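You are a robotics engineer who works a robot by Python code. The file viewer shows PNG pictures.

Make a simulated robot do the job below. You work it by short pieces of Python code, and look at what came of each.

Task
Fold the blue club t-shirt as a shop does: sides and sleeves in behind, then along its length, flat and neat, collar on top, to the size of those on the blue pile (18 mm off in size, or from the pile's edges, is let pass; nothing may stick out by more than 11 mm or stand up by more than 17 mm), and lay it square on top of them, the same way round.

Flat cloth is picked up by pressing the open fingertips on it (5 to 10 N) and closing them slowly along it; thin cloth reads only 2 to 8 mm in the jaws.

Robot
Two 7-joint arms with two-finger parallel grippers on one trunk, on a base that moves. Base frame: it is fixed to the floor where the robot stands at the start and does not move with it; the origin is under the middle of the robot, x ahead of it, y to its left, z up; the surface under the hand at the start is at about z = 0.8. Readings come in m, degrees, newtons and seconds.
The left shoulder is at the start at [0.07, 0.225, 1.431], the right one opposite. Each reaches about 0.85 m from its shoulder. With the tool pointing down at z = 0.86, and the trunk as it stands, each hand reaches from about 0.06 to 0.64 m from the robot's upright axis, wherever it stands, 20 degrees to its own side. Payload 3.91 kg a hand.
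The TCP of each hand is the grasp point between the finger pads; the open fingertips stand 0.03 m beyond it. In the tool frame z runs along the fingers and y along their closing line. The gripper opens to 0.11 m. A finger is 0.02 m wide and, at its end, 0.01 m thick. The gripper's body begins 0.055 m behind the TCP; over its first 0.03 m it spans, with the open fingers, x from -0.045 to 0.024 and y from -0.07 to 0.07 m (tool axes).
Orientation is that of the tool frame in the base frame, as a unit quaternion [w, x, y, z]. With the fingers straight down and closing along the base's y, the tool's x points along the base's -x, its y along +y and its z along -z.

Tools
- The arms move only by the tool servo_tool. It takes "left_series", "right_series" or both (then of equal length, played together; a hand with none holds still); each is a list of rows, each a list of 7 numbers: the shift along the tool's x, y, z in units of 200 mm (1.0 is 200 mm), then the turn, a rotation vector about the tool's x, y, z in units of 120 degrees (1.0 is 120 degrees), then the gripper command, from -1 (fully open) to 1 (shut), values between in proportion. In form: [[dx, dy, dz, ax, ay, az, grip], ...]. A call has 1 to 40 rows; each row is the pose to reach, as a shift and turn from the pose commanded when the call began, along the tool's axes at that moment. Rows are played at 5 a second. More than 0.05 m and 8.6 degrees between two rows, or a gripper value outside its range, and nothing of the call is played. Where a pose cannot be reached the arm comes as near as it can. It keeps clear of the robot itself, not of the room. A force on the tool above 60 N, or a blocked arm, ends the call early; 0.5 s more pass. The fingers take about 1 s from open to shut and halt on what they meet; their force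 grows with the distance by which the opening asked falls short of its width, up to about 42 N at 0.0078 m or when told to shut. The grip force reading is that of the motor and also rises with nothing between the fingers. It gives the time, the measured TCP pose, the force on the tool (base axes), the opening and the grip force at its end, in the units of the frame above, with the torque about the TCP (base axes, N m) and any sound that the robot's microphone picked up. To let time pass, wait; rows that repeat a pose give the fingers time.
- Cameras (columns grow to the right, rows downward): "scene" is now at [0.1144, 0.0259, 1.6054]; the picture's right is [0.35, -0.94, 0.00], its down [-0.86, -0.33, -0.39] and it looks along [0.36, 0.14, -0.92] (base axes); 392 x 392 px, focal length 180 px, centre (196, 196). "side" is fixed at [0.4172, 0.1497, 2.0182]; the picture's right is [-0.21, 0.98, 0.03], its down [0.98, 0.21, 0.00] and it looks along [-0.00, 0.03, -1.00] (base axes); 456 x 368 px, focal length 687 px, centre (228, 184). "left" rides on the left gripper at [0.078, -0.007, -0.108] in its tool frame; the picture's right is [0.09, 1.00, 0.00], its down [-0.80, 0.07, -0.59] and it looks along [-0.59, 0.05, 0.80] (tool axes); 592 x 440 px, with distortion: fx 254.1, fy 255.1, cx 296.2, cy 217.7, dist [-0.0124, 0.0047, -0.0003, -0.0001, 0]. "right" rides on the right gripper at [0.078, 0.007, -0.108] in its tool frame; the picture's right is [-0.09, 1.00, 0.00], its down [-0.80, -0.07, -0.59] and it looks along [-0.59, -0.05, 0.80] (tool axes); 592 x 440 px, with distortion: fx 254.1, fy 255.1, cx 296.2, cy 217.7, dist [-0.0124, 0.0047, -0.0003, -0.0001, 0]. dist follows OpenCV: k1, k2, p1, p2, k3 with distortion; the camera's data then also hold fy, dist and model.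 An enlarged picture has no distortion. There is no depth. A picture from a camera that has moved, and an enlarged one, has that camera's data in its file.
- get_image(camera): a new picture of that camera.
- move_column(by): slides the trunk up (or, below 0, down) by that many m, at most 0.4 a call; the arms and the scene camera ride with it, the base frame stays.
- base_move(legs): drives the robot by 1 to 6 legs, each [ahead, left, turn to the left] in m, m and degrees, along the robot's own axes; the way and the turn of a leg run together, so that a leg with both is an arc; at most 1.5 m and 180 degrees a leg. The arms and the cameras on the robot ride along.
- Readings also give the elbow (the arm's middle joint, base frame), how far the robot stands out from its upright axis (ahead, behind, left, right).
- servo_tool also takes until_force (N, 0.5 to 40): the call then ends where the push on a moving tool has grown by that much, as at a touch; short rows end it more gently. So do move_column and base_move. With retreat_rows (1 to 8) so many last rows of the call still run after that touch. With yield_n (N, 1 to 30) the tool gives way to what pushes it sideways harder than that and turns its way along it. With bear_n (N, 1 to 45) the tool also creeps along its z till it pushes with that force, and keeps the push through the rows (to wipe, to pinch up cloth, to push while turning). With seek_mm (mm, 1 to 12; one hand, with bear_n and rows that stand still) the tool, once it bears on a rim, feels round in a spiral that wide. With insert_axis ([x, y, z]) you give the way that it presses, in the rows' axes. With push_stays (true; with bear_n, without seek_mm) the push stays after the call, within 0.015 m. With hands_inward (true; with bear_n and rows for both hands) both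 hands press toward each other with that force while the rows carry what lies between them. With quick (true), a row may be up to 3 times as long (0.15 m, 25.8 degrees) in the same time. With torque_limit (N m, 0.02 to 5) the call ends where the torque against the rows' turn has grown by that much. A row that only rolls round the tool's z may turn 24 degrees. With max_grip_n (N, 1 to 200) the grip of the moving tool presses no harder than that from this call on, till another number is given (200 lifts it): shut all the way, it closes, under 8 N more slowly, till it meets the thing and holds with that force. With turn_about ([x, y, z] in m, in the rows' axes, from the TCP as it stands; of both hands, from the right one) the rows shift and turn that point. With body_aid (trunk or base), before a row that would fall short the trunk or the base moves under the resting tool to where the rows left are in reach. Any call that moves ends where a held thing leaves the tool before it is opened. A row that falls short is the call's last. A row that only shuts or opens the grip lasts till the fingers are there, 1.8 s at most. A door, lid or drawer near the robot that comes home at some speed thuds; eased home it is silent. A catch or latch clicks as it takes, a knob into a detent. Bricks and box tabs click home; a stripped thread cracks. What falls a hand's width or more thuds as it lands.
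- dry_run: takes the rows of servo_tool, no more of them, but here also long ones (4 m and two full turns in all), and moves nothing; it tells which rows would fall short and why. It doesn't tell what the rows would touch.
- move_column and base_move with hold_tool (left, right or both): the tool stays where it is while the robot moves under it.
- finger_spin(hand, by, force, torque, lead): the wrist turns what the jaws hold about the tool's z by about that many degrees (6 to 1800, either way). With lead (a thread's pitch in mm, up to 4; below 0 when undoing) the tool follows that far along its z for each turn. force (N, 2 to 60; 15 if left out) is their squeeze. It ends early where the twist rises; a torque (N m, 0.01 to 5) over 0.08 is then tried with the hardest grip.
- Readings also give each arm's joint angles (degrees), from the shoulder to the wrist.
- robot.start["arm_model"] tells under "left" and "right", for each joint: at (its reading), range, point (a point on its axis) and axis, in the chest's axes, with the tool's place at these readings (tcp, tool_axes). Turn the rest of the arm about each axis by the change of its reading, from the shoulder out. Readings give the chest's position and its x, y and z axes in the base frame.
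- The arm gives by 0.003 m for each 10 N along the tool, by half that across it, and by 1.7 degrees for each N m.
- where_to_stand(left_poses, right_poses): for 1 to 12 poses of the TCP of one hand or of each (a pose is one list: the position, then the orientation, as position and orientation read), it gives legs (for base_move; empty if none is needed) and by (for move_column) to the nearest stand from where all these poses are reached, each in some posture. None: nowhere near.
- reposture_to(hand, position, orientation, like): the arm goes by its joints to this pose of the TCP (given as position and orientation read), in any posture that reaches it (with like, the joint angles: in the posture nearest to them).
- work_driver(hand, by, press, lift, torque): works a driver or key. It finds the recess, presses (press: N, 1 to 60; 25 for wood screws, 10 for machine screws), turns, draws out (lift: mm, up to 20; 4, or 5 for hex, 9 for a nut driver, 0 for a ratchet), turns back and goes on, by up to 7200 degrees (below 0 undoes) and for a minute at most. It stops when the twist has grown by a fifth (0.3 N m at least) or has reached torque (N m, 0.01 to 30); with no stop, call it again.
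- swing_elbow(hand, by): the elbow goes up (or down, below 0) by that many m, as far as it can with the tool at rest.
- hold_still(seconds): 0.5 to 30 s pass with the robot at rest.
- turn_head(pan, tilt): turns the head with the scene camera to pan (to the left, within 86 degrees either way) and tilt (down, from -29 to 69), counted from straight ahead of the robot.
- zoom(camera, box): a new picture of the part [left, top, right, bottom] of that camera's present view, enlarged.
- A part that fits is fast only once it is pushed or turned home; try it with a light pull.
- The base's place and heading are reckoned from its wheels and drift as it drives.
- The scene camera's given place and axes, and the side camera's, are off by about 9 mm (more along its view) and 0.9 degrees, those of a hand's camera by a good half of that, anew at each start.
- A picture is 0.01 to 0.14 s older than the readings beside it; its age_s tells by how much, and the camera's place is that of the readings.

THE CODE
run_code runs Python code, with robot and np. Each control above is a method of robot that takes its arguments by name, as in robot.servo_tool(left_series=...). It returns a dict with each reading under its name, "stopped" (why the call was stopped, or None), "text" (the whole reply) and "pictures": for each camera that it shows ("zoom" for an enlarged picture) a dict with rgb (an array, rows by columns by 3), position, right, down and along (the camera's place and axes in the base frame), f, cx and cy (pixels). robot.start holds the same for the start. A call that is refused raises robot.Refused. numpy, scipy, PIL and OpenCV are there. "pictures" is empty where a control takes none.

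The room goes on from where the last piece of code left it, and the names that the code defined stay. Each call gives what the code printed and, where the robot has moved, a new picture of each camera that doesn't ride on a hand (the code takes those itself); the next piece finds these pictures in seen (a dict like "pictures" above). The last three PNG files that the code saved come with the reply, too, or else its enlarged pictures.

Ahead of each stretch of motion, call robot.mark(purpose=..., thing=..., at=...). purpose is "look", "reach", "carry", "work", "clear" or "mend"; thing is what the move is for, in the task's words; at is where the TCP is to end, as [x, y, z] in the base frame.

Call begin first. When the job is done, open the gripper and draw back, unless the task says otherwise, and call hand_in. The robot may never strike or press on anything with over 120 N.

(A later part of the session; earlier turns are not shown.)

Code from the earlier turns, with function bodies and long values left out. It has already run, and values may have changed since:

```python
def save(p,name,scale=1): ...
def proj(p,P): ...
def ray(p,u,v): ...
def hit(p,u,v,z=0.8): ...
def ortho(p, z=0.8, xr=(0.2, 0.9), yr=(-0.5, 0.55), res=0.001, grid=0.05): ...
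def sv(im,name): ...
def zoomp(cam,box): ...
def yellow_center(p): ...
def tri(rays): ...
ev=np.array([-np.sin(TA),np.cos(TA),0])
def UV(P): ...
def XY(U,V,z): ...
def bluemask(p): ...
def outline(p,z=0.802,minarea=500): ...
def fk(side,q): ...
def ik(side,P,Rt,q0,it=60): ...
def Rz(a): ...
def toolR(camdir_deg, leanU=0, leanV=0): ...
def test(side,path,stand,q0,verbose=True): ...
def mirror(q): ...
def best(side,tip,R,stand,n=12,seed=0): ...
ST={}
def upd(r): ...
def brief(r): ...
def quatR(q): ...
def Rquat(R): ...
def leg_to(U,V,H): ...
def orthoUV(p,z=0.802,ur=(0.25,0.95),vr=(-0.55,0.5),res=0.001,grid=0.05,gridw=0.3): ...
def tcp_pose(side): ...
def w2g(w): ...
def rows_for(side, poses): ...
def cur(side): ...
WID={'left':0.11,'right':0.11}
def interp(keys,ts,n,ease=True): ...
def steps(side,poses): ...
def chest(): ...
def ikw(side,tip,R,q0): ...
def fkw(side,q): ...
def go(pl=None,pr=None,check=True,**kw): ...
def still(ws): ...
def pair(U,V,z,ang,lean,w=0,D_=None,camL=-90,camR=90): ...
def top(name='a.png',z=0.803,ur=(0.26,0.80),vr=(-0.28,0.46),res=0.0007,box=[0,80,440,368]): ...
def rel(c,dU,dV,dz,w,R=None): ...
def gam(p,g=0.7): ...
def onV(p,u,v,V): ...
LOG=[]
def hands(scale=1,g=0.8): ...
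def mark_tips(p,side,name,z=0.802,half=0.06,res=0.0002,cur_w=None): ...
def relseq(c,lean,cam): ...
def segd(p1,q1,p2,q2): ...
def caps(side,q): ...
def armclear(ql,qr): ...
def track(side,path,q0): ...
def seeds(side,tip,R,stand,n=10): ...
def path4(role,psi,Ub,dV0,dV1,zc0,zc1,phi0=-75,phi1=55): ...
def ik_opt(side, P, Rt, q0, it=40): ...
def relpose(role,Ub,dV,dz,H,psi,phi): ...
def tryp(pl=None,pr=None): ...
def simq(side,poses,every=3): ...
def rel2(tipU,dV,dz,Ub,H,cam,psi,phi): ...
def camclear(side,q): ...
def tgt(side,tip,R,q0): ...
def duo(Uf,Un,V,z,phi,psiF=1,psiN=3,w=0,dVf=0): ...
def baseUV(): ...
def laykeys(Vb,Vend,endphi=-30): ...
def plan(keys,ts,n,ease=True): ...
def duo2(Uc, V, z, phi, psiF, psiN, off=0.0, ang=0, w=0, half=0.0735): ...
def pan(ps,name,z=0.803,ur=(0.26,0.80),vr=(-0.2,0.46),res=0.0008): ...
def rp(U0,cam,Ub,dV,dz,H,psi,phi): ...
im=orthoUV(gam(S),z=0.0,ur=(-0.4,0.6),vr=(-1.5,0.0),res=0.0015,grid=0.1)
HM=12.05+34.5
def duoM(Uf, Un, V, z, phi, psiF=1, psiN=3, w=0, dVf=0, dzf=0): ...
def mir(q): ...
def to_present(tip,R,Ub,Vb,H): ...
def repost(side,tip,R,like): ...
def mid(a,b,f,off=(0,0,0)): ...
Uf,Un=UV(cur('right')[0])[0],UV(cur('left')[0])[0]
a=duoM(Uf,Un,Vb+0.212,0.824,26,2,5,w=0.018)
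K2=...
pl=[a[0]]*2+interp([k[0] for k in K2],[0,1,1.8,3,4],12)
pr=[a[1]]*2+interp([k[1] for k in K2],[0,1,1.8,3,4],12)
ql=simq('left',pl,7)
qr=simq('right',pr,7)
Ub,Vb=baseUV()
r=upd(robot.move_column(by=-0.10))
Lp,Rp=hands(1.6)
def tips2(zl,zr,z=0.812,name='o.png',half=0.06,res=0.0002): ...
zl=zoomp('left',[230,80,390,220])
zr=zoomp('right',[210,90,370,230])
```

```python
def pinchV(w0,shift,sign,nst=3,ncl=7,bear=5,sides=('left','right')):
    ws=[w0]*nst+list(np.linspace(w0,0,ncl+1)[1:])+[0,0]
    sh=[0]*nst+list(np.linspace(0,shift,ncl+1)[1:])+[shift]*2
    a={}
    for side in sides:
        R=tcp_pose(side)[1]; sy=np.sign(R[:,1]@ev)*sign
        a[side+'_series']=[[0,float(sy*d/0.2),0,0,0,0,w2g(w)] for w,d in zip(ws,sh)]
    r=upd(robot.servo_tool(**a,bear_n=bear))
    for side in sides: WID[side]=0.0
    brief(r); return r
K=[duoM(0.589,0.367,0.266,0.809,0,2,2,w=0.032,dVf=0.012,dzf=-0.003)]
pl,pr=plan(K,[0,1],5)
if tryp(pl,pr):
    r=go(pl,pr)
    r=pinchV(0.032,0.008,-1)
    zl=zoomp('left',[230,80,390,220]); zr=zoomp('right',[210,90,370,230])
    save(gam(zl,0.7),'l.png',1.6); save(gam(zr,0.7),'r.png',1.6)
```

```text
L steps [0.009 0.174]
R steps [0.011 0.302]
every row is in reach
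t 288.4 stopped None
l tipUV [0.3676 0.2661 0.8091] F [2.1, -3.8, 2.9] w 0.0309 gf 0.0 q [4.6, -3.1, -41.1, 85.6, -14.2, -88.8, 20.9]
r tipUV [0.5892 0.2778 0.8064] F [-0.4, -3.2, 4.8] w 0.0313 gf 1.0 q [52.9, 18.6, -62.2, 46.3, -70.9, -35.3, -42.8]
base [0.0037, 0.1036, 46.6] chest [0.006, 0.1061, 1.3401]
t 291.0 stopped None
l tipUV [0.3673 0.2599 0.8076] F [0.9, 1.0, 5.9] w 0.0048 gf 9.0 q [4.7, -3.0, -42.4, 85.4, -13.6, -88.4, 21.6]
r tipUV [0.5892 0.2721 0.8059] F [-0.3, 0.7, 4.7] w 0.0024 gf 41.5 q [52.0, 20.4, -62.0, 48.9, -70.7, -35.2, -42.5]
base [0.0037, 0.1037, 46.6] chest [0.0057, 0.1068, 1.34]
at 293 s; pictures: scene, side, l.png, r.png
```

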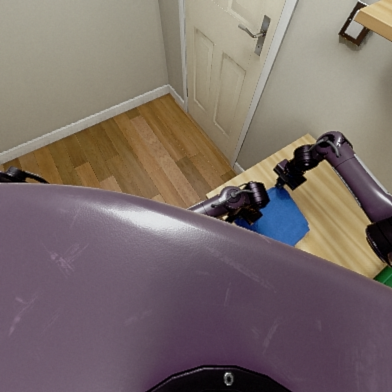

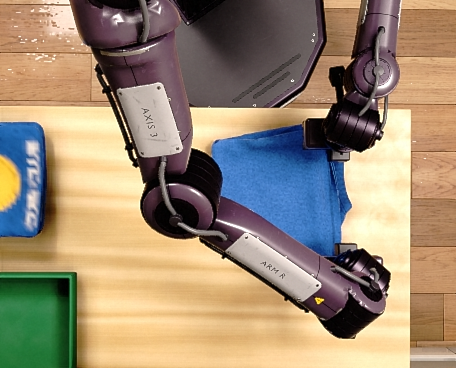

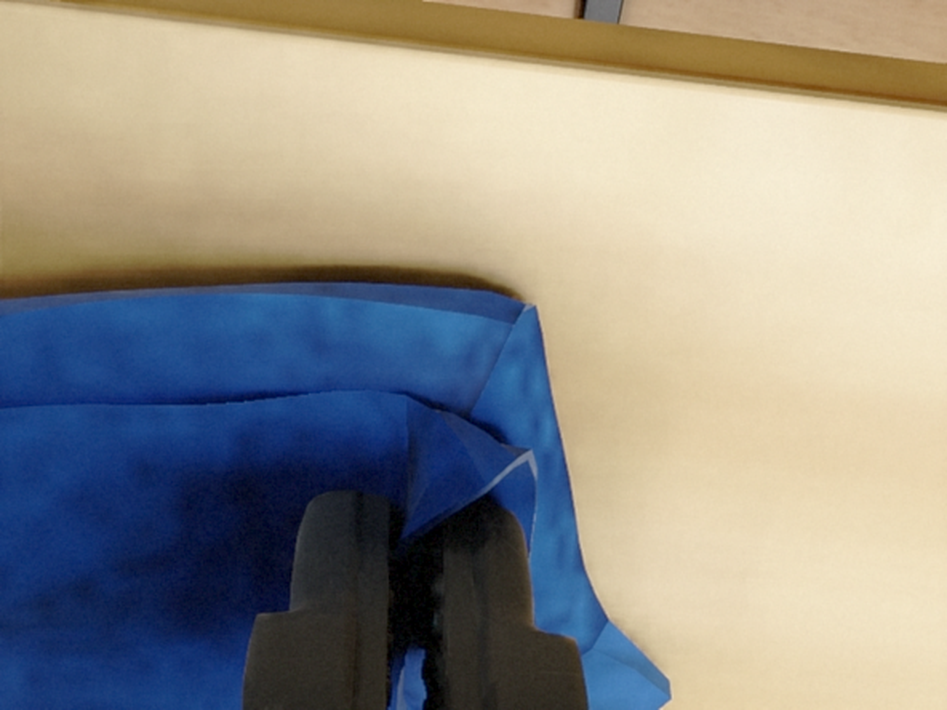

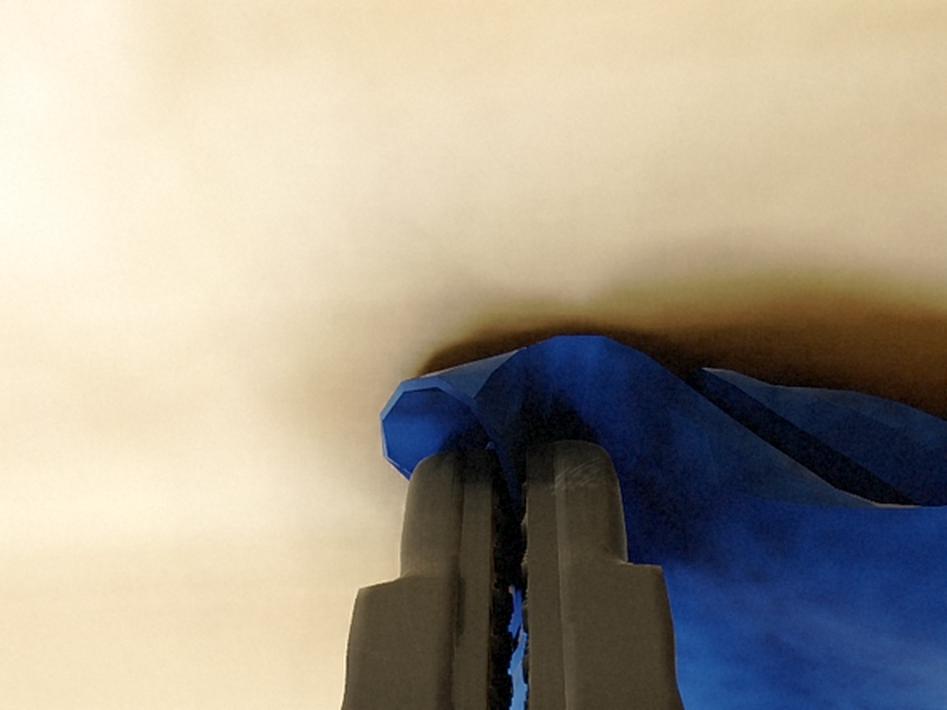

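```python
robot.mark(purpose='mend',thing='blue club t-shirt: open out the length fold',at=[float(x) for x in XY(0.365,-0.14,0.84)])
K=[duoM(0.589,0.367,0.252,0.83,2,2,2,dVf=0.012),duoM(0.587,0.367,0.215,0.885,10,2,2,dVf=0.012)]
pl,pr=plan(K,[0,1,2.5],9)
if tryp(pl,pr):
    r=go(pl,pr)
    Lp,Rp=hands(1.6)
    T6=top('a.png',z=0.81,ur=(0.28,0.70),vr=(-0.1,0.44),res=0.0006,box=[150,80,440,330])
```

```text
L steps [0.016 1.643]
R steps [0.016 1.643]
every row is in reach
t 296.2 stopped None
l tipUV [0.3678 0.2142 0.8836] F [-0.7, -2.3, -1.8] w 0.0041 gf 6.5 q [12.0, -4.7, -57.9, 91.3, -9.6, -103.9, 32.0]
r tipUV [0.5874 0.2252 0.8831] F [0.4, 0.0, 0.3] w 0.0024 gf 41.8 q [48.2, 40.5, -56.3, 79.1, -76.5, -27.5, -32.0]
base [0.0037, 0.1036, 46.6] chest [0.0072, 0.1059, 1.3396]
at 296 s; pictures: scene, side, l.png, r.png, a.png
```

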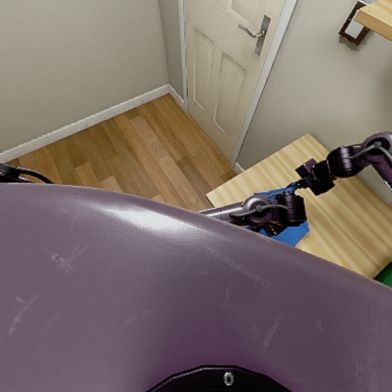

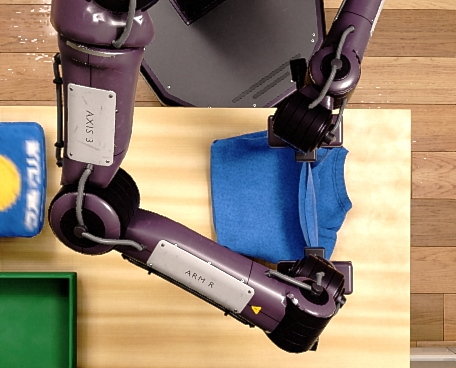

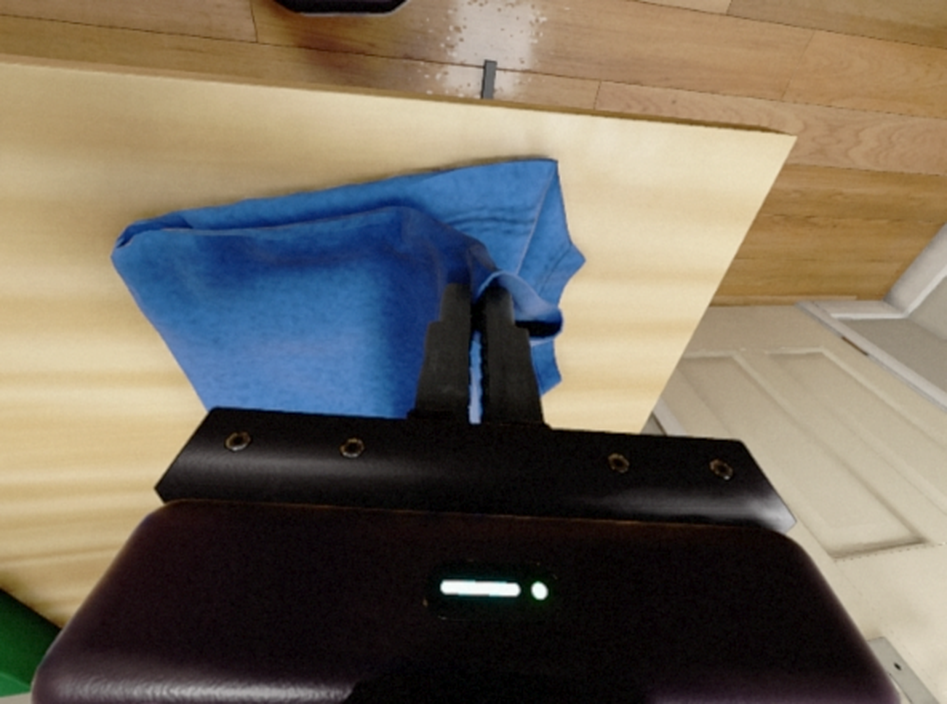

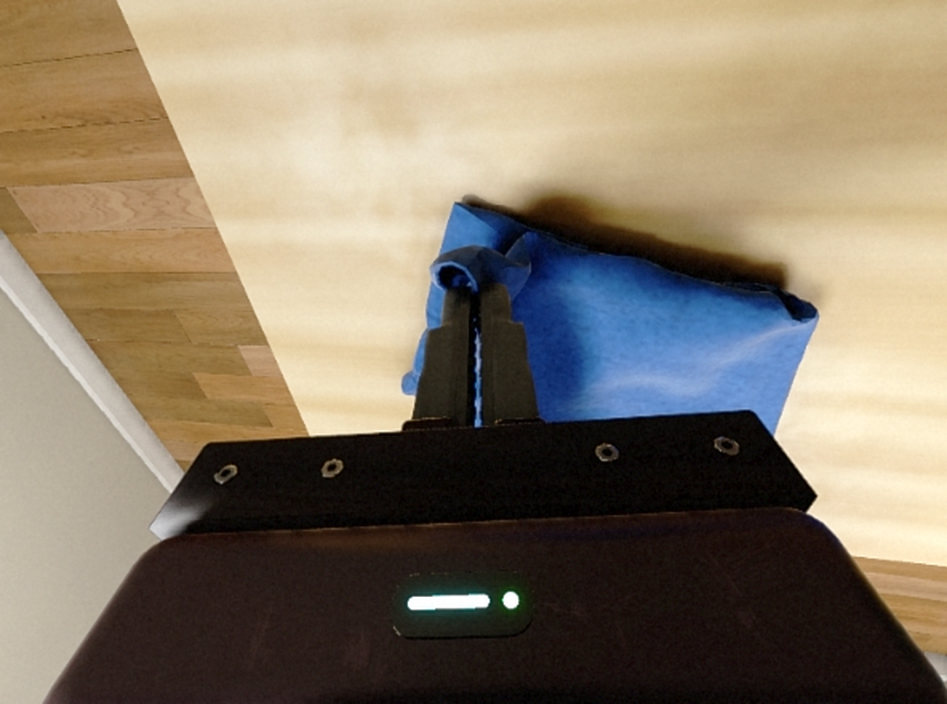

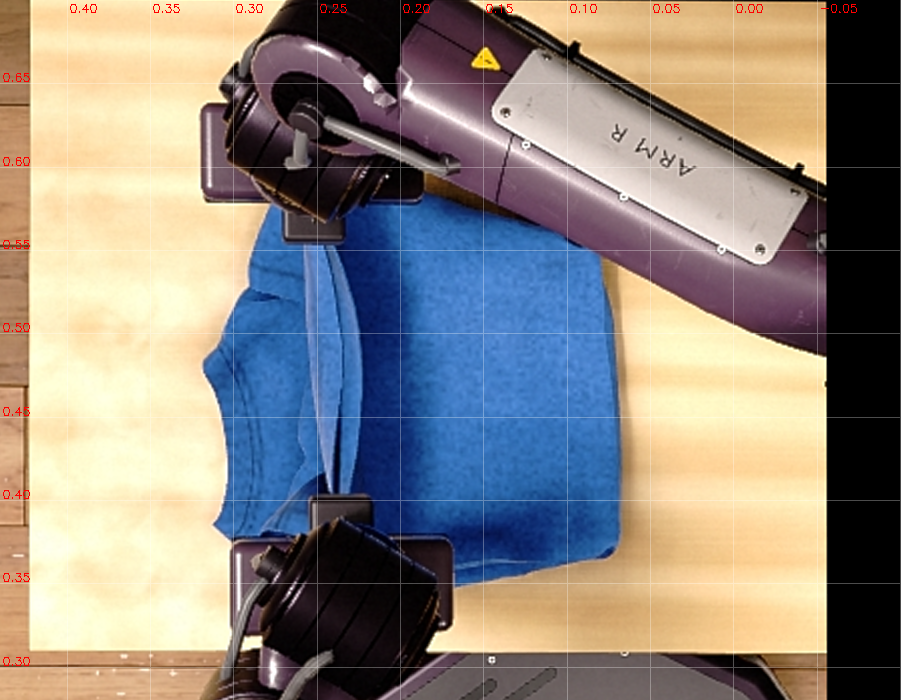

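```python
r=upd(robot.base_move(legs=[leg_to(0.022,-0.24,HM)])); brief(r); Ub,Vb=baseUV(); print(Ub,Vb)
Lp,Rp=hands(1.6)
T6=top('a.png',z=0.808,ur=(0.28,0.70),vr=(-0.25,0.44),res=0.0007,box=[20,80,440,330])
```

```text
t 299.3 stopped None
l tipUV [ 0.3647 -0.1253  0.8834] F [-1.1, -0.6, -1.5] w 0.0041 gf 6.3 q [12.0, -4.7, -57.9, 91.2, -9.6, -103.8, 32.0]
r tipUV [ 0.5842 -0.1151  0.8827] F [-0.2, -0.4, 0.9] w 0.0024 gf 41.6 q [47.9, 40.8, -56.2, 79.4, -76.2, -27.6, -32.1]
base [0.0689, -0.2294, 46.3] chest [0.0745, -0.2261, 1.3396]
0.01949110467141028 -0.23872927520245213
at 300 s; pictures: scene, side, l.png, r.png, a.png
```

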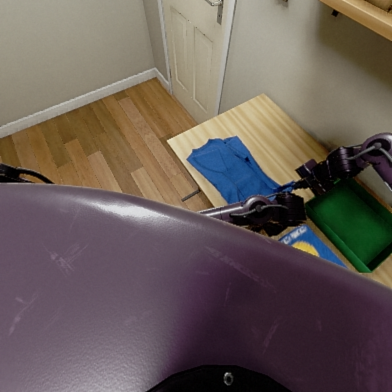

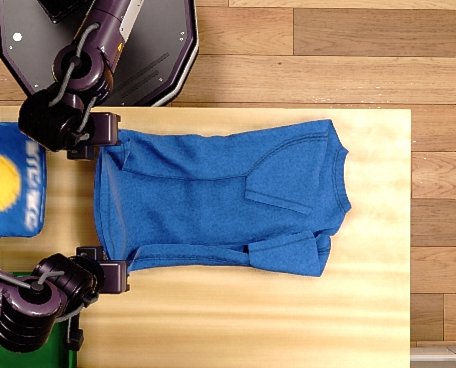

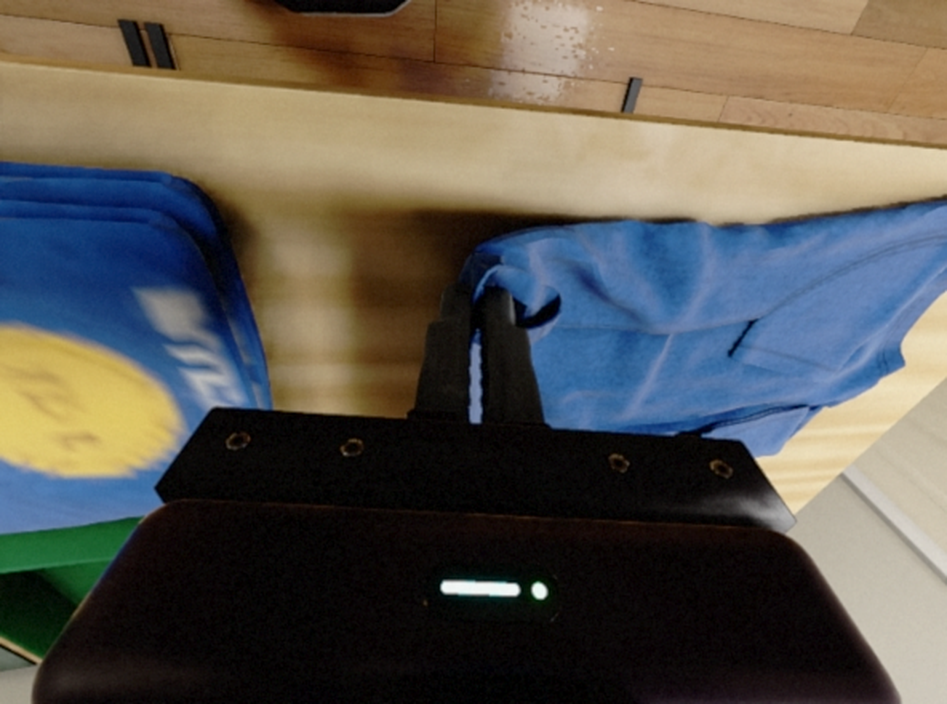

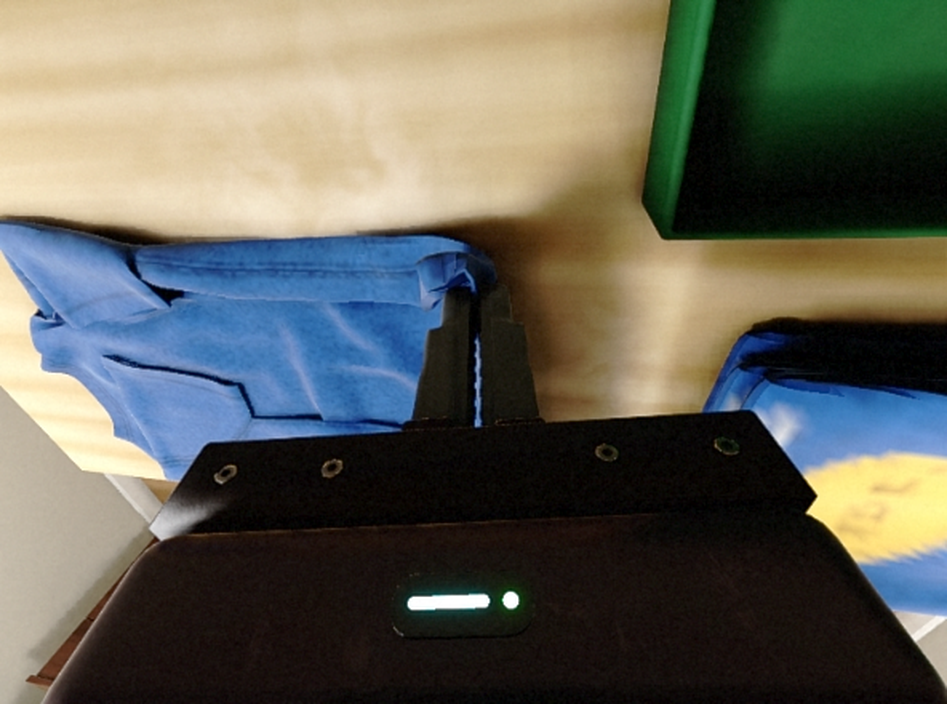

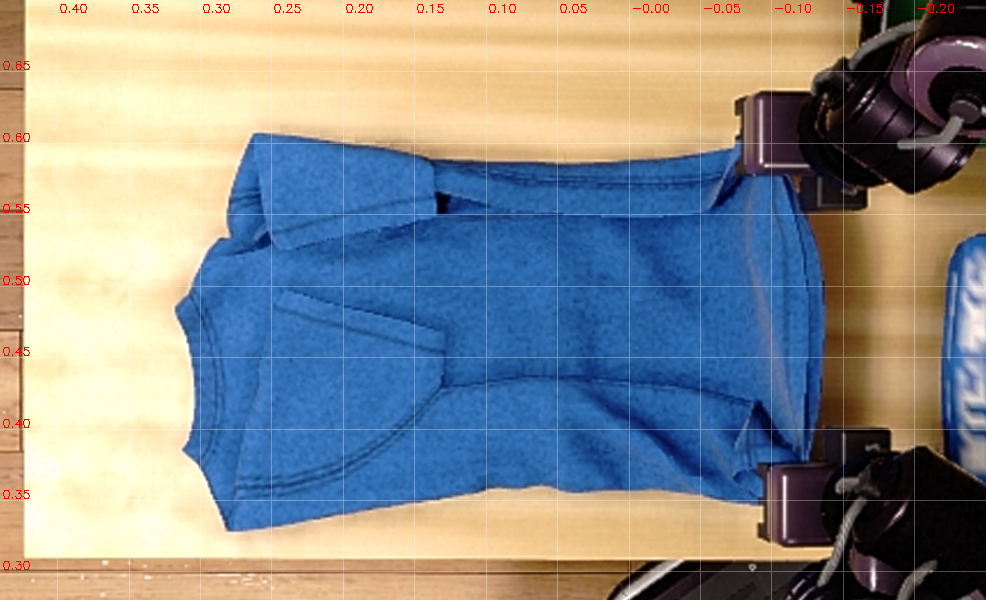

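```python
print('tray corner',UV(hit(Rp,662/1.6,238/1.6,0.86)),'pile edge',UV(hit(Lp,265/1.6,380/1.6,0.845)))
r=upd(robot.base_move(legs=[leg_to(0.012,-0.275,HM)])); brief(r); Ub,Vb=baseUV(); print(Ub,Vb)
K=[duoM(0.574,0.354,-0.186,0.818,12,2,2,dVf=0.010)]
pl,pr=plan(K,[0,1],7)
if tryp(pl,pr):
    r=go(pl,pr)
    Lp,Rp=hands(1.6)
    T6=top('a.png',z=0.808,ur=(0.28,0.70),vr=(-0.25,0.44),res=0.0007,box=[20,80,440,330])
```

```text
tray corner [ 0.5966 -0.1858  0.86  ] pile edge [ 0.436 -0.225  0.845]
t 302.0 stopped None
l tipUV [ 0.3559 -0.162   0.8838] F [-0.4, -0.7, -0.3] w 0.0041 gf 6.0 q [12.0, -4.7, -57.9, 91.2, -9.6, -103.8, 32.0]
r tipUV [ 0.5755 -0.151   0.8831] F [1.2, -0.9, 0.0] w 0.0024 gf 41.9 q [47.9, 40.9, -56.2, 79.5, -76.1, -27.5, -32.1]
base [0.0724, -0.2636, 46.8] chest [0.0743, -0.2654, 1.3396]
0.015774214883096337 -0.2729063834812625
L steps [0.011 0.308]
R steps [0.011 0.345]
every row is in reach
t 305.6 stopped None
l tipUV [ 0.3544 -0.1858  0.8181] F [0.6, -1.6, -0.8] w 0.0041 gf 6.0 q [14.3, -5.8, -65.5, 79.1, -7.3, -94.3, 37.1]
r tipUV [ 0.574  -0.1746  0.8181] F [0.1, -0.6, 0.7] w 0.0024 gf 42.1 q [40.6, 43.4, -58.1, 76.7, -63.1, -25.3, -41.8]
base [0.0723, -0.2635, 46.8] chest [0.0741, -0.2633, 1.3396]
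at 308 s; pictures: scene, side, l.png, r.png, a.png
```

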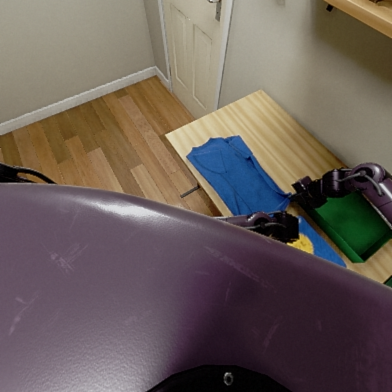

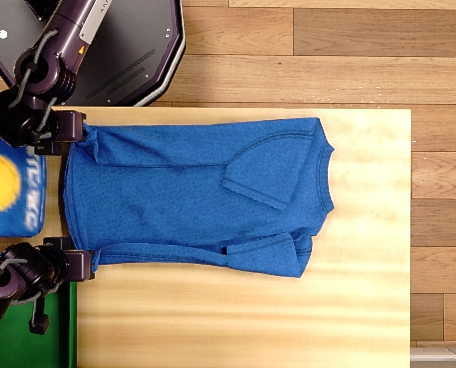

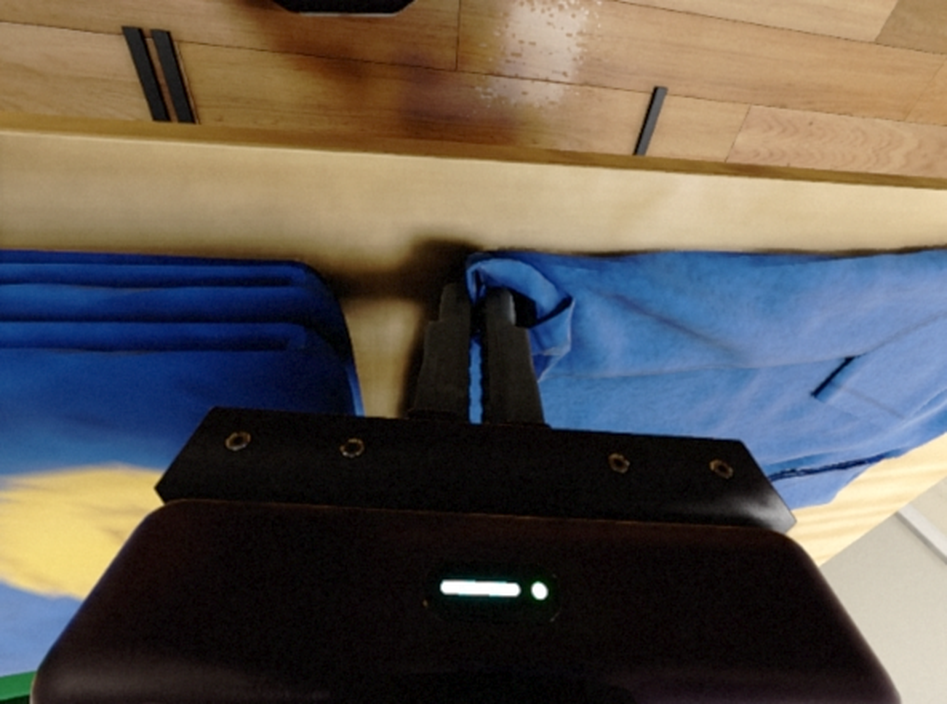

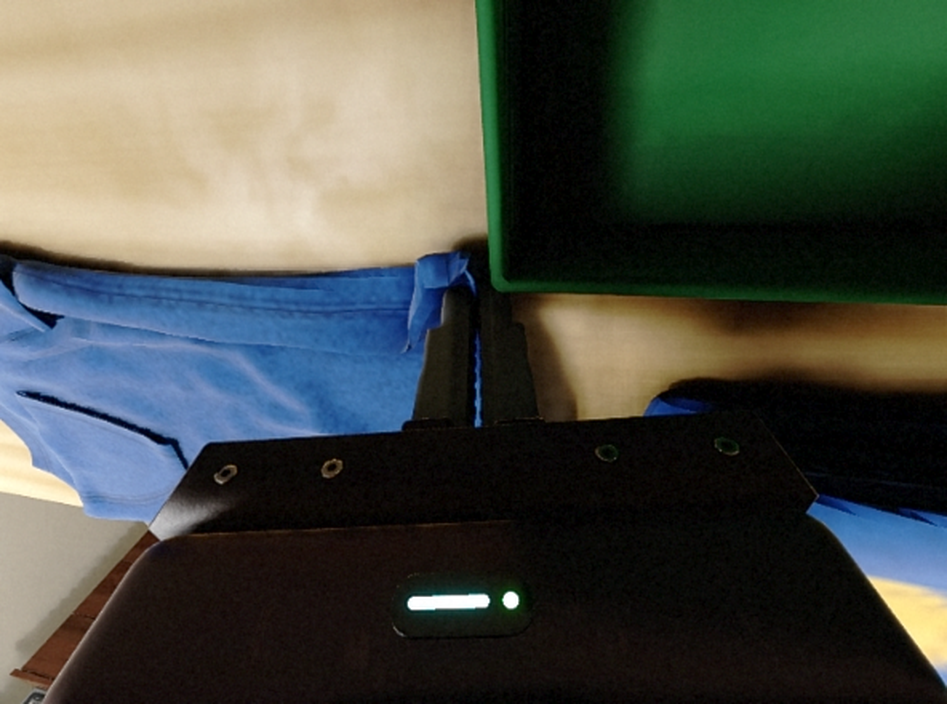

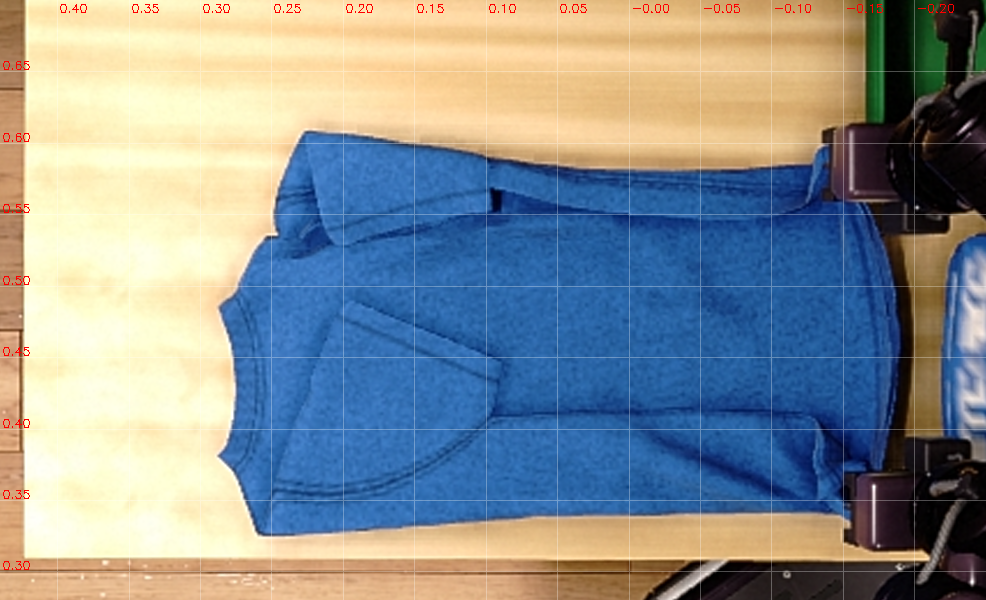

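```python
a=duoM(0.574,0.354,-0.186,0.818,12,2,2,dVf=0.010,w=0.014)
K2=[a,duoM(0.573,0.354,-0.192,0.845,9,2,2,dVf=0.010,w=0.016),duoM(0.565,0.356,-0.19,0.895,4,2,2,dVf=0.008,w=0.028)]
pl=[a[0]]*2+interp([k[0] for k in K2],[0,1,2.2],7); pr=[a[1]]*2+interp([k[1] for k in K2],[0,1,2.2],7)
if tryp(pl,pr):
    r=go(pl,pr)
    Lp,Rp=hands(1.6)
    T6=top('a.png',z=0.806,ur=(0.28,0.70),vr=(-0.25,0.44),res=0.0007,box=[20,80,440,330])
```

```text
L steps [0.016 1.456]
R steps [0.016 1.456]
left hand would fall short: row 9 (row 9: the arm would meet the robot's body; short by 0.007 m and 1.0 degrees; another posture of the arm reaches the last pose; with body_aid the robot looks for a place from which the rows are in reach)
at 309 s; pictures: scene, side
```

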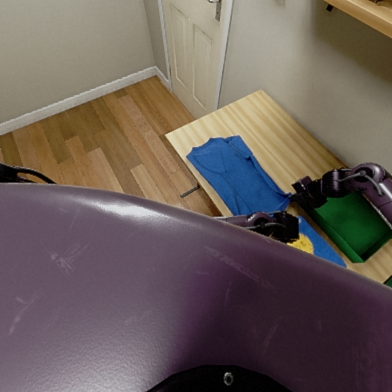

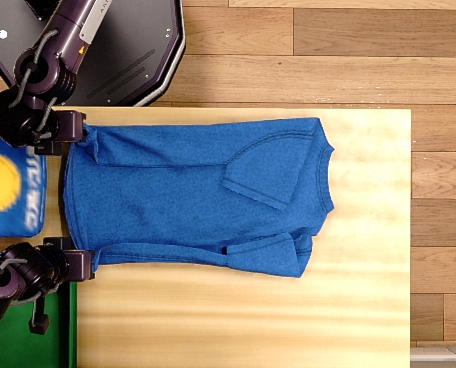

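```python
K2=[a,duoM(0.573,0.356,-0.190,0.85,10,2,2,dVf=0.010,w=0.018)]
pl=[a[0]]*2+interp([k[0] for k in K2],[0,1],4); pr=[a[1]]*2+interp([k[1] for k in K2],[0,1],4)
if tryp(pl,pr):
    r=go(pl,pr)
    r=upd(robot.move_column(by=0.07)); brief(r)
    Lp,Rp=hands(1.6)
    T6=top('a.png',z=0.806,ur=(0.28,0.70),vr=(-0.25,0.44),res=0.0007,box=[20,80,440,330])
```

```text
L steps [0.008 0.514]
R steps [0.008 0.514]
every row is in reach
t 310.3 stopped None
l tipUV [ 0.3561 -0.1898  0.8493] F [0.4, -0.2, -0.6] w 0.0184 gf 0.1 q [13.5, -6.4, -63.8, 83.9, -7.4, -98.7, 36.2]
r tipUV [ 0.5733 -0.1805  0.8499] F [0.2, -0.7, 0.6] w 0.0173 gf 0.0 q [42.6, 45.2, -56.5, 81.0, -69.7, -26.0, -36.4]
base [0.0723, -0.2635, 46.8] chest [0.0743, -0.2632, 1.3396]
t 312.1 stopped None
l tipUV [ 0.3561 -0.1896  0.919 ] F [0.8, -1.8, -1.6] w 0.0184 gf 0.1 q [13.3, -6.5, -62.9, 83.8, -10.5, -98.8, 38.5]
r tipUV [ 0.5733 -0.1799  0.9186] F [0.9, -0.3, 0.3] w 0.0173 gf 0.1 q [42.8, 45.1, -56.8, 80.8, -69.5, -25.9, -36.4]
base [0.0723, -0.2635, 46.8] chest [0.0744, -0.2632, 1.409]
at 312 s; pictures: scene, side, l.png, r.png, a.png
```

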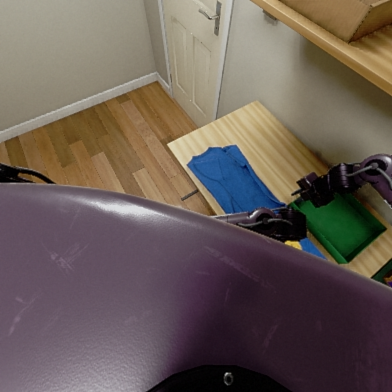

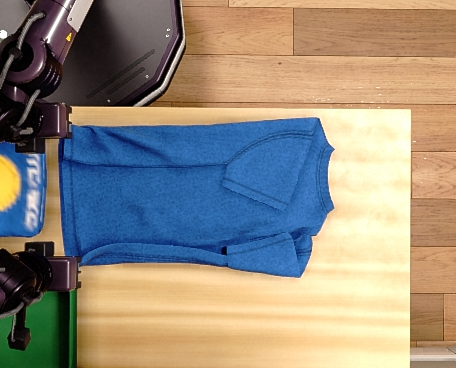

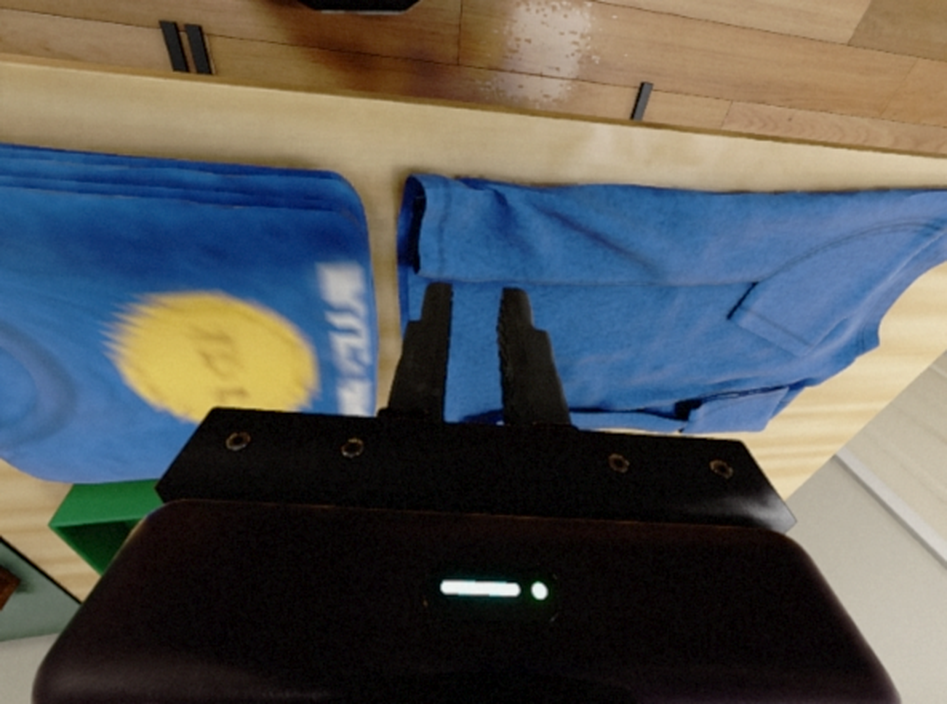

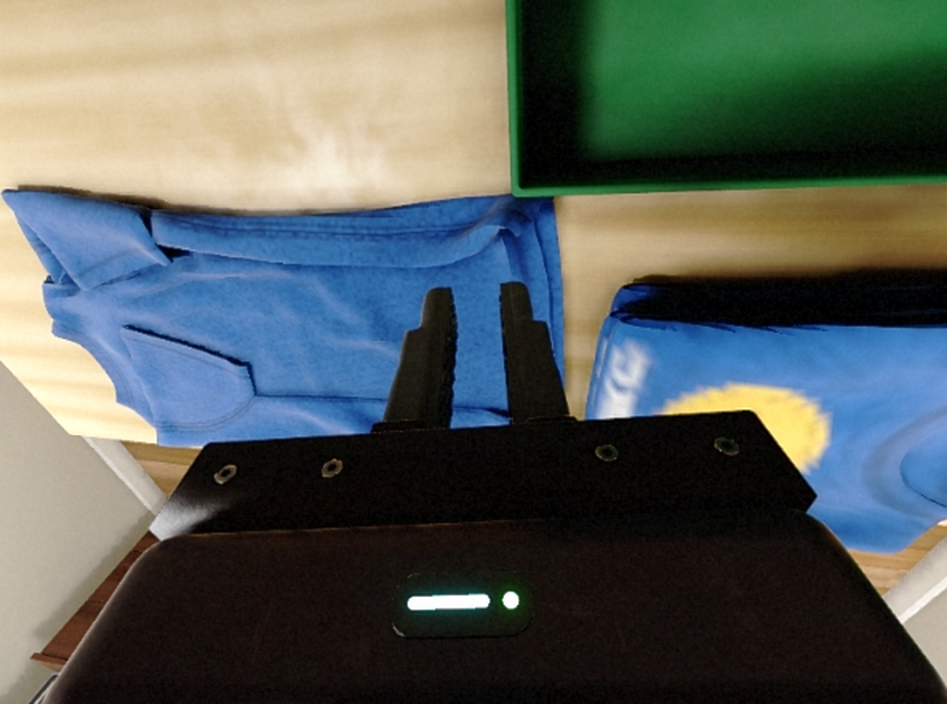

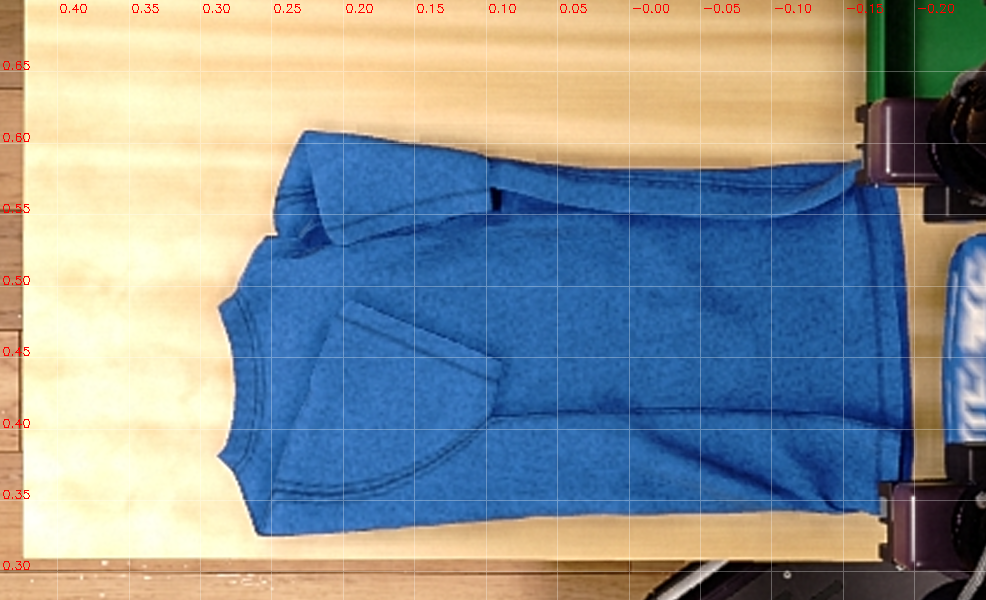

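```python
z1_=zoomp('right',[0,95,140,235]); z2_=zoomp('right',[250,100,380,200]); z3_=zoomp('side',[215,205,335,295])
save(gam(z1_,0.9),'a.png',1.7); save(gam(z2_,0.8),'b.png',1.7)
sv(orthoUV(gam(z3_,1.1),z=0.806,ur=(0.47,0.63),vr=(0.07,0.30),res=0.00022,grid=0.02),'c.png')
```

```text
at 312 s; pictures: a.png, b.png, c.png
```

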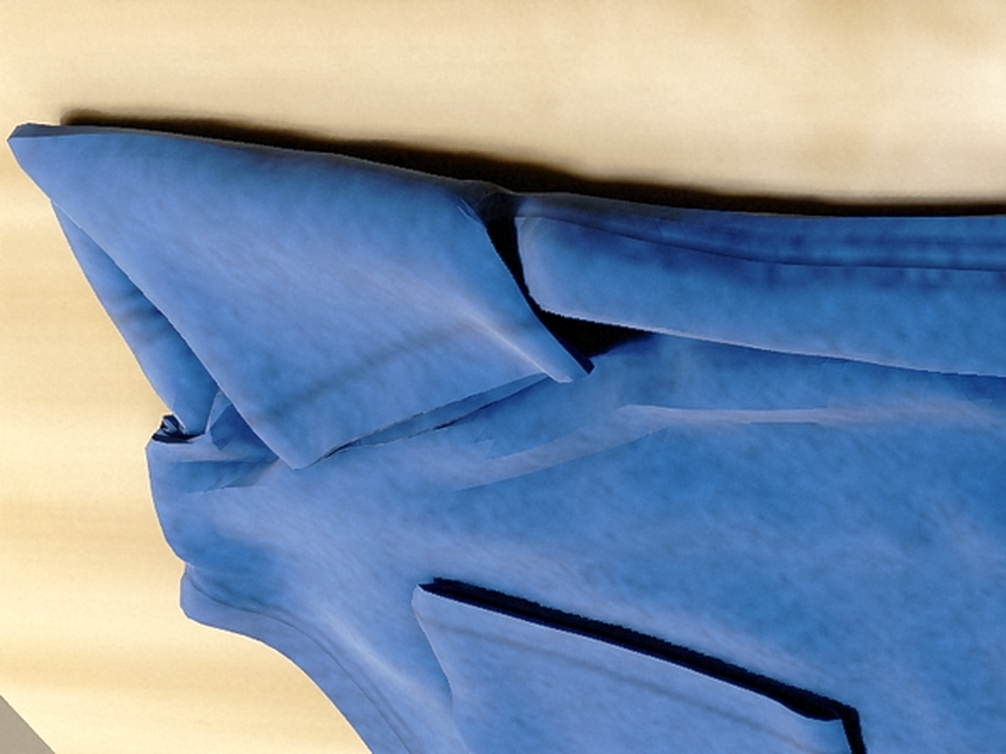

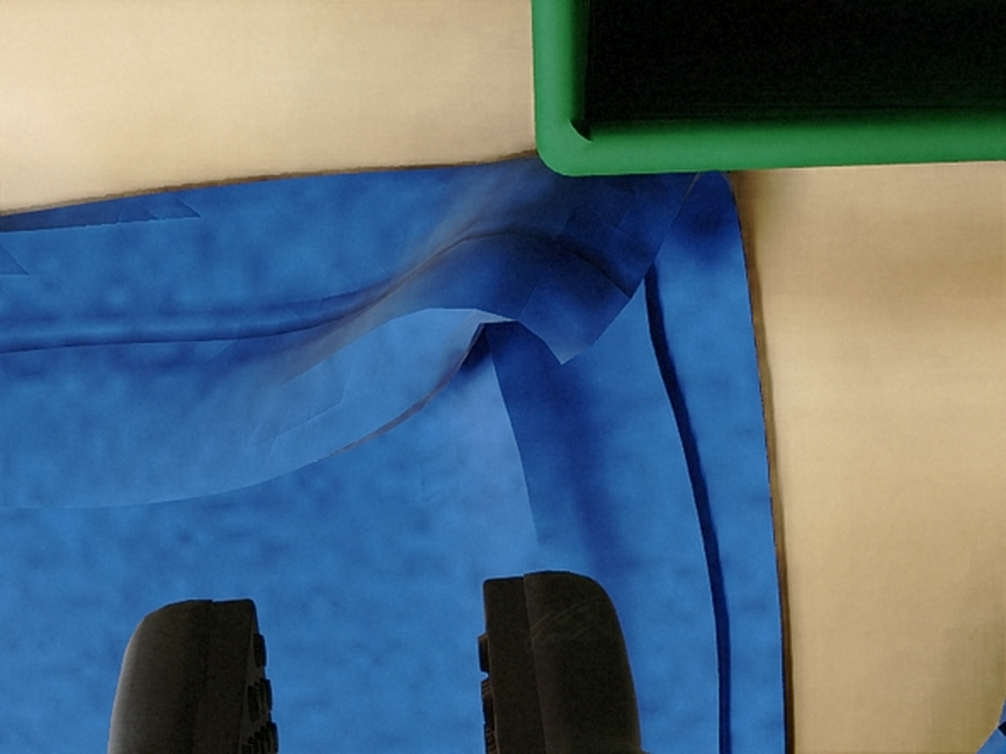

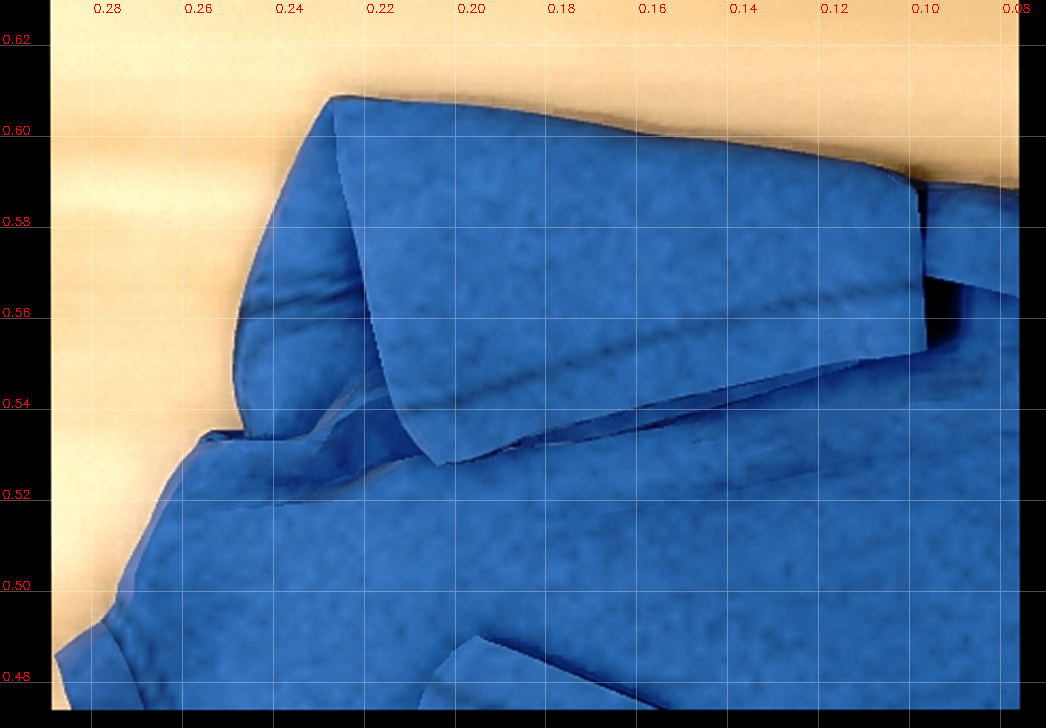

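```python
for i in range(1,9):
    st=LOG[i][2]; out=[]
    for sd in ('left','right'):
        R=quatR(st[sd+'_orientation']); out.append((np.round(UV(np.array(st[sd+'_position'])+0.03*R[:,2]),3),np.round(UV(R[:,2]),2),np.round(UV(R[:,0]),2),st[sd+'_joint angles']))
    print(i,np.round(UV(np.r_[st['robot x, y, heading'][:2],0])[:2],3),round(st['chest position'][2],2)); print('   ',out[0]); print('   ',out[1])
print(ST['left_joint angles'],ST['right_joint angles'])
def rp2(U,V,dz,cam,psi,phi=0,H=0,Ub=0.02):
    tip=XY(U-Ub,V,-dz); R=toolR(cam,psi,phi); Rc=Rz(12.05+H)
    return Rc.T@(tip-0.03*R[:,2])-np.array([0.007,0,0]),Rc.T@R
for side,V,q0,cams in (('left',0.19,LOG[3][2]['left_joint angles'],(-90,90)),('right',-0.17,LOG[3][2]['right_joint angles'],(90,-90))):
    for cam in cams:
        for U,psi in ((0.575,12),(0.49,0),(0.40,0),(0.36,10)):
            for dz in (0.53,):
                q=np.array(q0,float)
                if cam!=cams[0]: q[6]=(q[6]+360)%360-180
                a_=ik_opt(side,*rp2(U,V,dz,cam,psi),q); print(side,cam,U,psi,dz,np.round(a_[0]),round(a_[1],3),round(a_[3]),round(camclear(side,a_[0]),3))
```

```text
1 [0.052 0.108] 1.28
    (array([0.68 , 0.259, 0.822]), array([ 0.,  0., -1.]), array([ 0., -1., -0.]), [39.5, -6.1, -7.7, 50.4, 12.0, -90.0, 87.5])
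    (array([ 0.596, -0.092,  0.821]), array([-0.,  0., -1.]), array([-0.,  1.,  0.]), [20.6, 1.0, -9.6, 78.7, 26.2, -99.8, 73.1])
2 [0.052 0.108] 1.28
    (array([0.67 , 0.26 , 0.802]), array([ 0.01, -0.  , -1.  ]), array([ 0., -1.,  0.]), [37.3, -6.2, -7.0, 50.3, 12.3, -87.6, 86.8])
    (array([ 0.587, -0.096,  0.803]), array([-0.,  0., -1.]), array([-0.,  1.,  0.]), [18.7, 0.5, -8.4, 77.9, 26.2, -97.1, 72.0])
3 [0.052 0.108] 1.28
    (array([0.407, 0.264, 0.826]), array([ 0.64, -0.  , -0.77]), array([-0., -1., -0.]), [-17.0, 43.4, -52.5, 126.2, 45.6, -52.8, 110.9])
    (array([ 0.512, -0.096,  0.819]), array([ 0.64,  0.  , -0.77]), array([0., 1., 0.]), [-24.8, -6.6, -1.0, 116.0, 6.0, -50.9, 80.2])
4 [0.052 0.108] 1.28
    (array([0.565, 0.242, 0.985]), array([ 0.21,  0.  , -0.98]), array([-0., -1., -0.]), [19.9, 3.3, -19.6, 108.6, 13.4, -115.2, 96.5])
    (array([ 0.545, -0.096,  0.853]), array([ 0.28,  0.  , -0.96]), array([-0.,  1., -0.]), [-0.3, 2.8, -8.2, 107.5, 19.1, -90.6, 79.8])
5 [0.052 0.108] 1.28
    (array([0.688, 0.263, 0.837]), array([-0., -0., -1.]), array([-0., -1.,  0.]), [41.5, -5.8, -6.8, 49.7, 11.0, -91.5, 87.4])
    (array([ 0.588, -0.096,  0.816]), array([-0.01, -0.01, -1.  ]), array([-0.  ,  1.  , -0.01]), [18.2, 0.9, -7.0, 80.9, 17.1, -99.4, 79.7])
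6 [0.052 0.108] 1.28
    (array([0.704, 0.259, 0.826]), array([ 0.,  0., -1.]), array([ 0.01, -1.  , -0.  ]), [46.5, -6.8, -5.6, 39.8, 10.6, -86.2, 88.3])
    (array([ 0.595, -0.096,  0.812]), array([ 0., -0., -1.]), array([-0.,  1., -0.]), [19.1, 0.4, -6.5, 79.1, 17.0, -98.0, 79.4])
7 [0.052 0.108] 1.28
    (array([0.411, 0.261, 0.83 ]), array([ 0.64, -0.  , -0.77]), array([-0.01, -1.  , -0.  ]), [-25.1, 34.7, -42.5, 126.6, 42.7, -50.8, 101.5])
    (array([ 0.515, -0.096,  0.823]), array([ 0.64,  0.  , -0.77]), array([-0.,  1.,  0.]), [-24.1, -8.6, -0.3, 116.1, 6.5, -51.6, 77.7])
8 [0.052 0.108] 1.28
    (array([0.37 , 0.261, 0.872]), array([ 0.45,  0.  , -0.89]), array([ 0.01, -1.  , -0.  ]), [-10.8, 36.0, -57.9, 135.4, 79.9, -73.8, 73.9])
    (array([ 0.475, -0.096,  0.865]), array([ 0.45,  0.  , -0.89]), array([0., 1., 0.]), [-21.4, 3.3, -9.1, 125.6, 20.8, -76.4, 78.6])
[13.3, -6.5, -62.9, 83.8, -10.5, -98.8, 38.5] [42.8, 45.1, -56.8, 80.8, -69.5, -25.9, -36.4]
left -90 0.575 12 0.53 [ 16.  10. -10.  74. -40. -73. 138.] 0.0 18 0.107
left -90 0.49 0 0.53 [  4.  -0.  -7.  87.  10. -91.  87.] 0.0 8 0.065
left -90 0.4 0 0.53 [-11.   4. -14. 103.  36. -91.  69.] 0.0 12 0.051
left -90 0.36 10 0.53 [-25.  14.  -6. 114. -33. -75. 135.] 0.0 22 0.105
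left 90 0.575 12 0.53 [ 25.  20. -25.  70. -57. -62. -15.] 0.0 27 0.052
left 90 0.49 0 0.53 [  3.  -0.  -6.  87.   7. -91. -91.] 0.0 8 0.068
left 90 0.4 0 0.53 [ -11.    4.  -14.  103.   36.  -91. -111.] 0.0 12 0.082
left 90 0.36 10 0.53 [-19.  22. -10. 112. -53. -72. -18.] 0.0 30 0.041
right 90 0.575 12 0.53 [ 17.   9. -13.  74. -36. -74. 138.] 0.0 17 0.107
right 90 0.49 0 0.53 [  4.  -0. -10.  87.   9. -91.  91.] 0.0 8 0.069
right 90 0.4 0 0.53 [-10.   5. -19. 102.  35. -92.  75.] 0.0 13 0.056
right 90 0.36 10 0.53 [-24.  15. -13. 114. -21. -77. 129.] 0.0 23 0.102
right -90 0.575 12 0.53 [ 26.  18. -28.  69. -57. -63. -12.] 0.0 26 0.051
right -90 0.49 0 0.53 [  4.  -0.  -9.  87.   6. -91. -86.] 0.0 8 0.065
right -90 0.4 0 0.53 [ -11.    4.  -18.  103.   32.  -91. -103.] 0.0 12 0.077
right -90 0.36 10 0.53 [-17.  22. -15. 112. -49. -74. -19.] 0.0 30 0.038
at 312 s; pictures: none, as the robot has not moved
```

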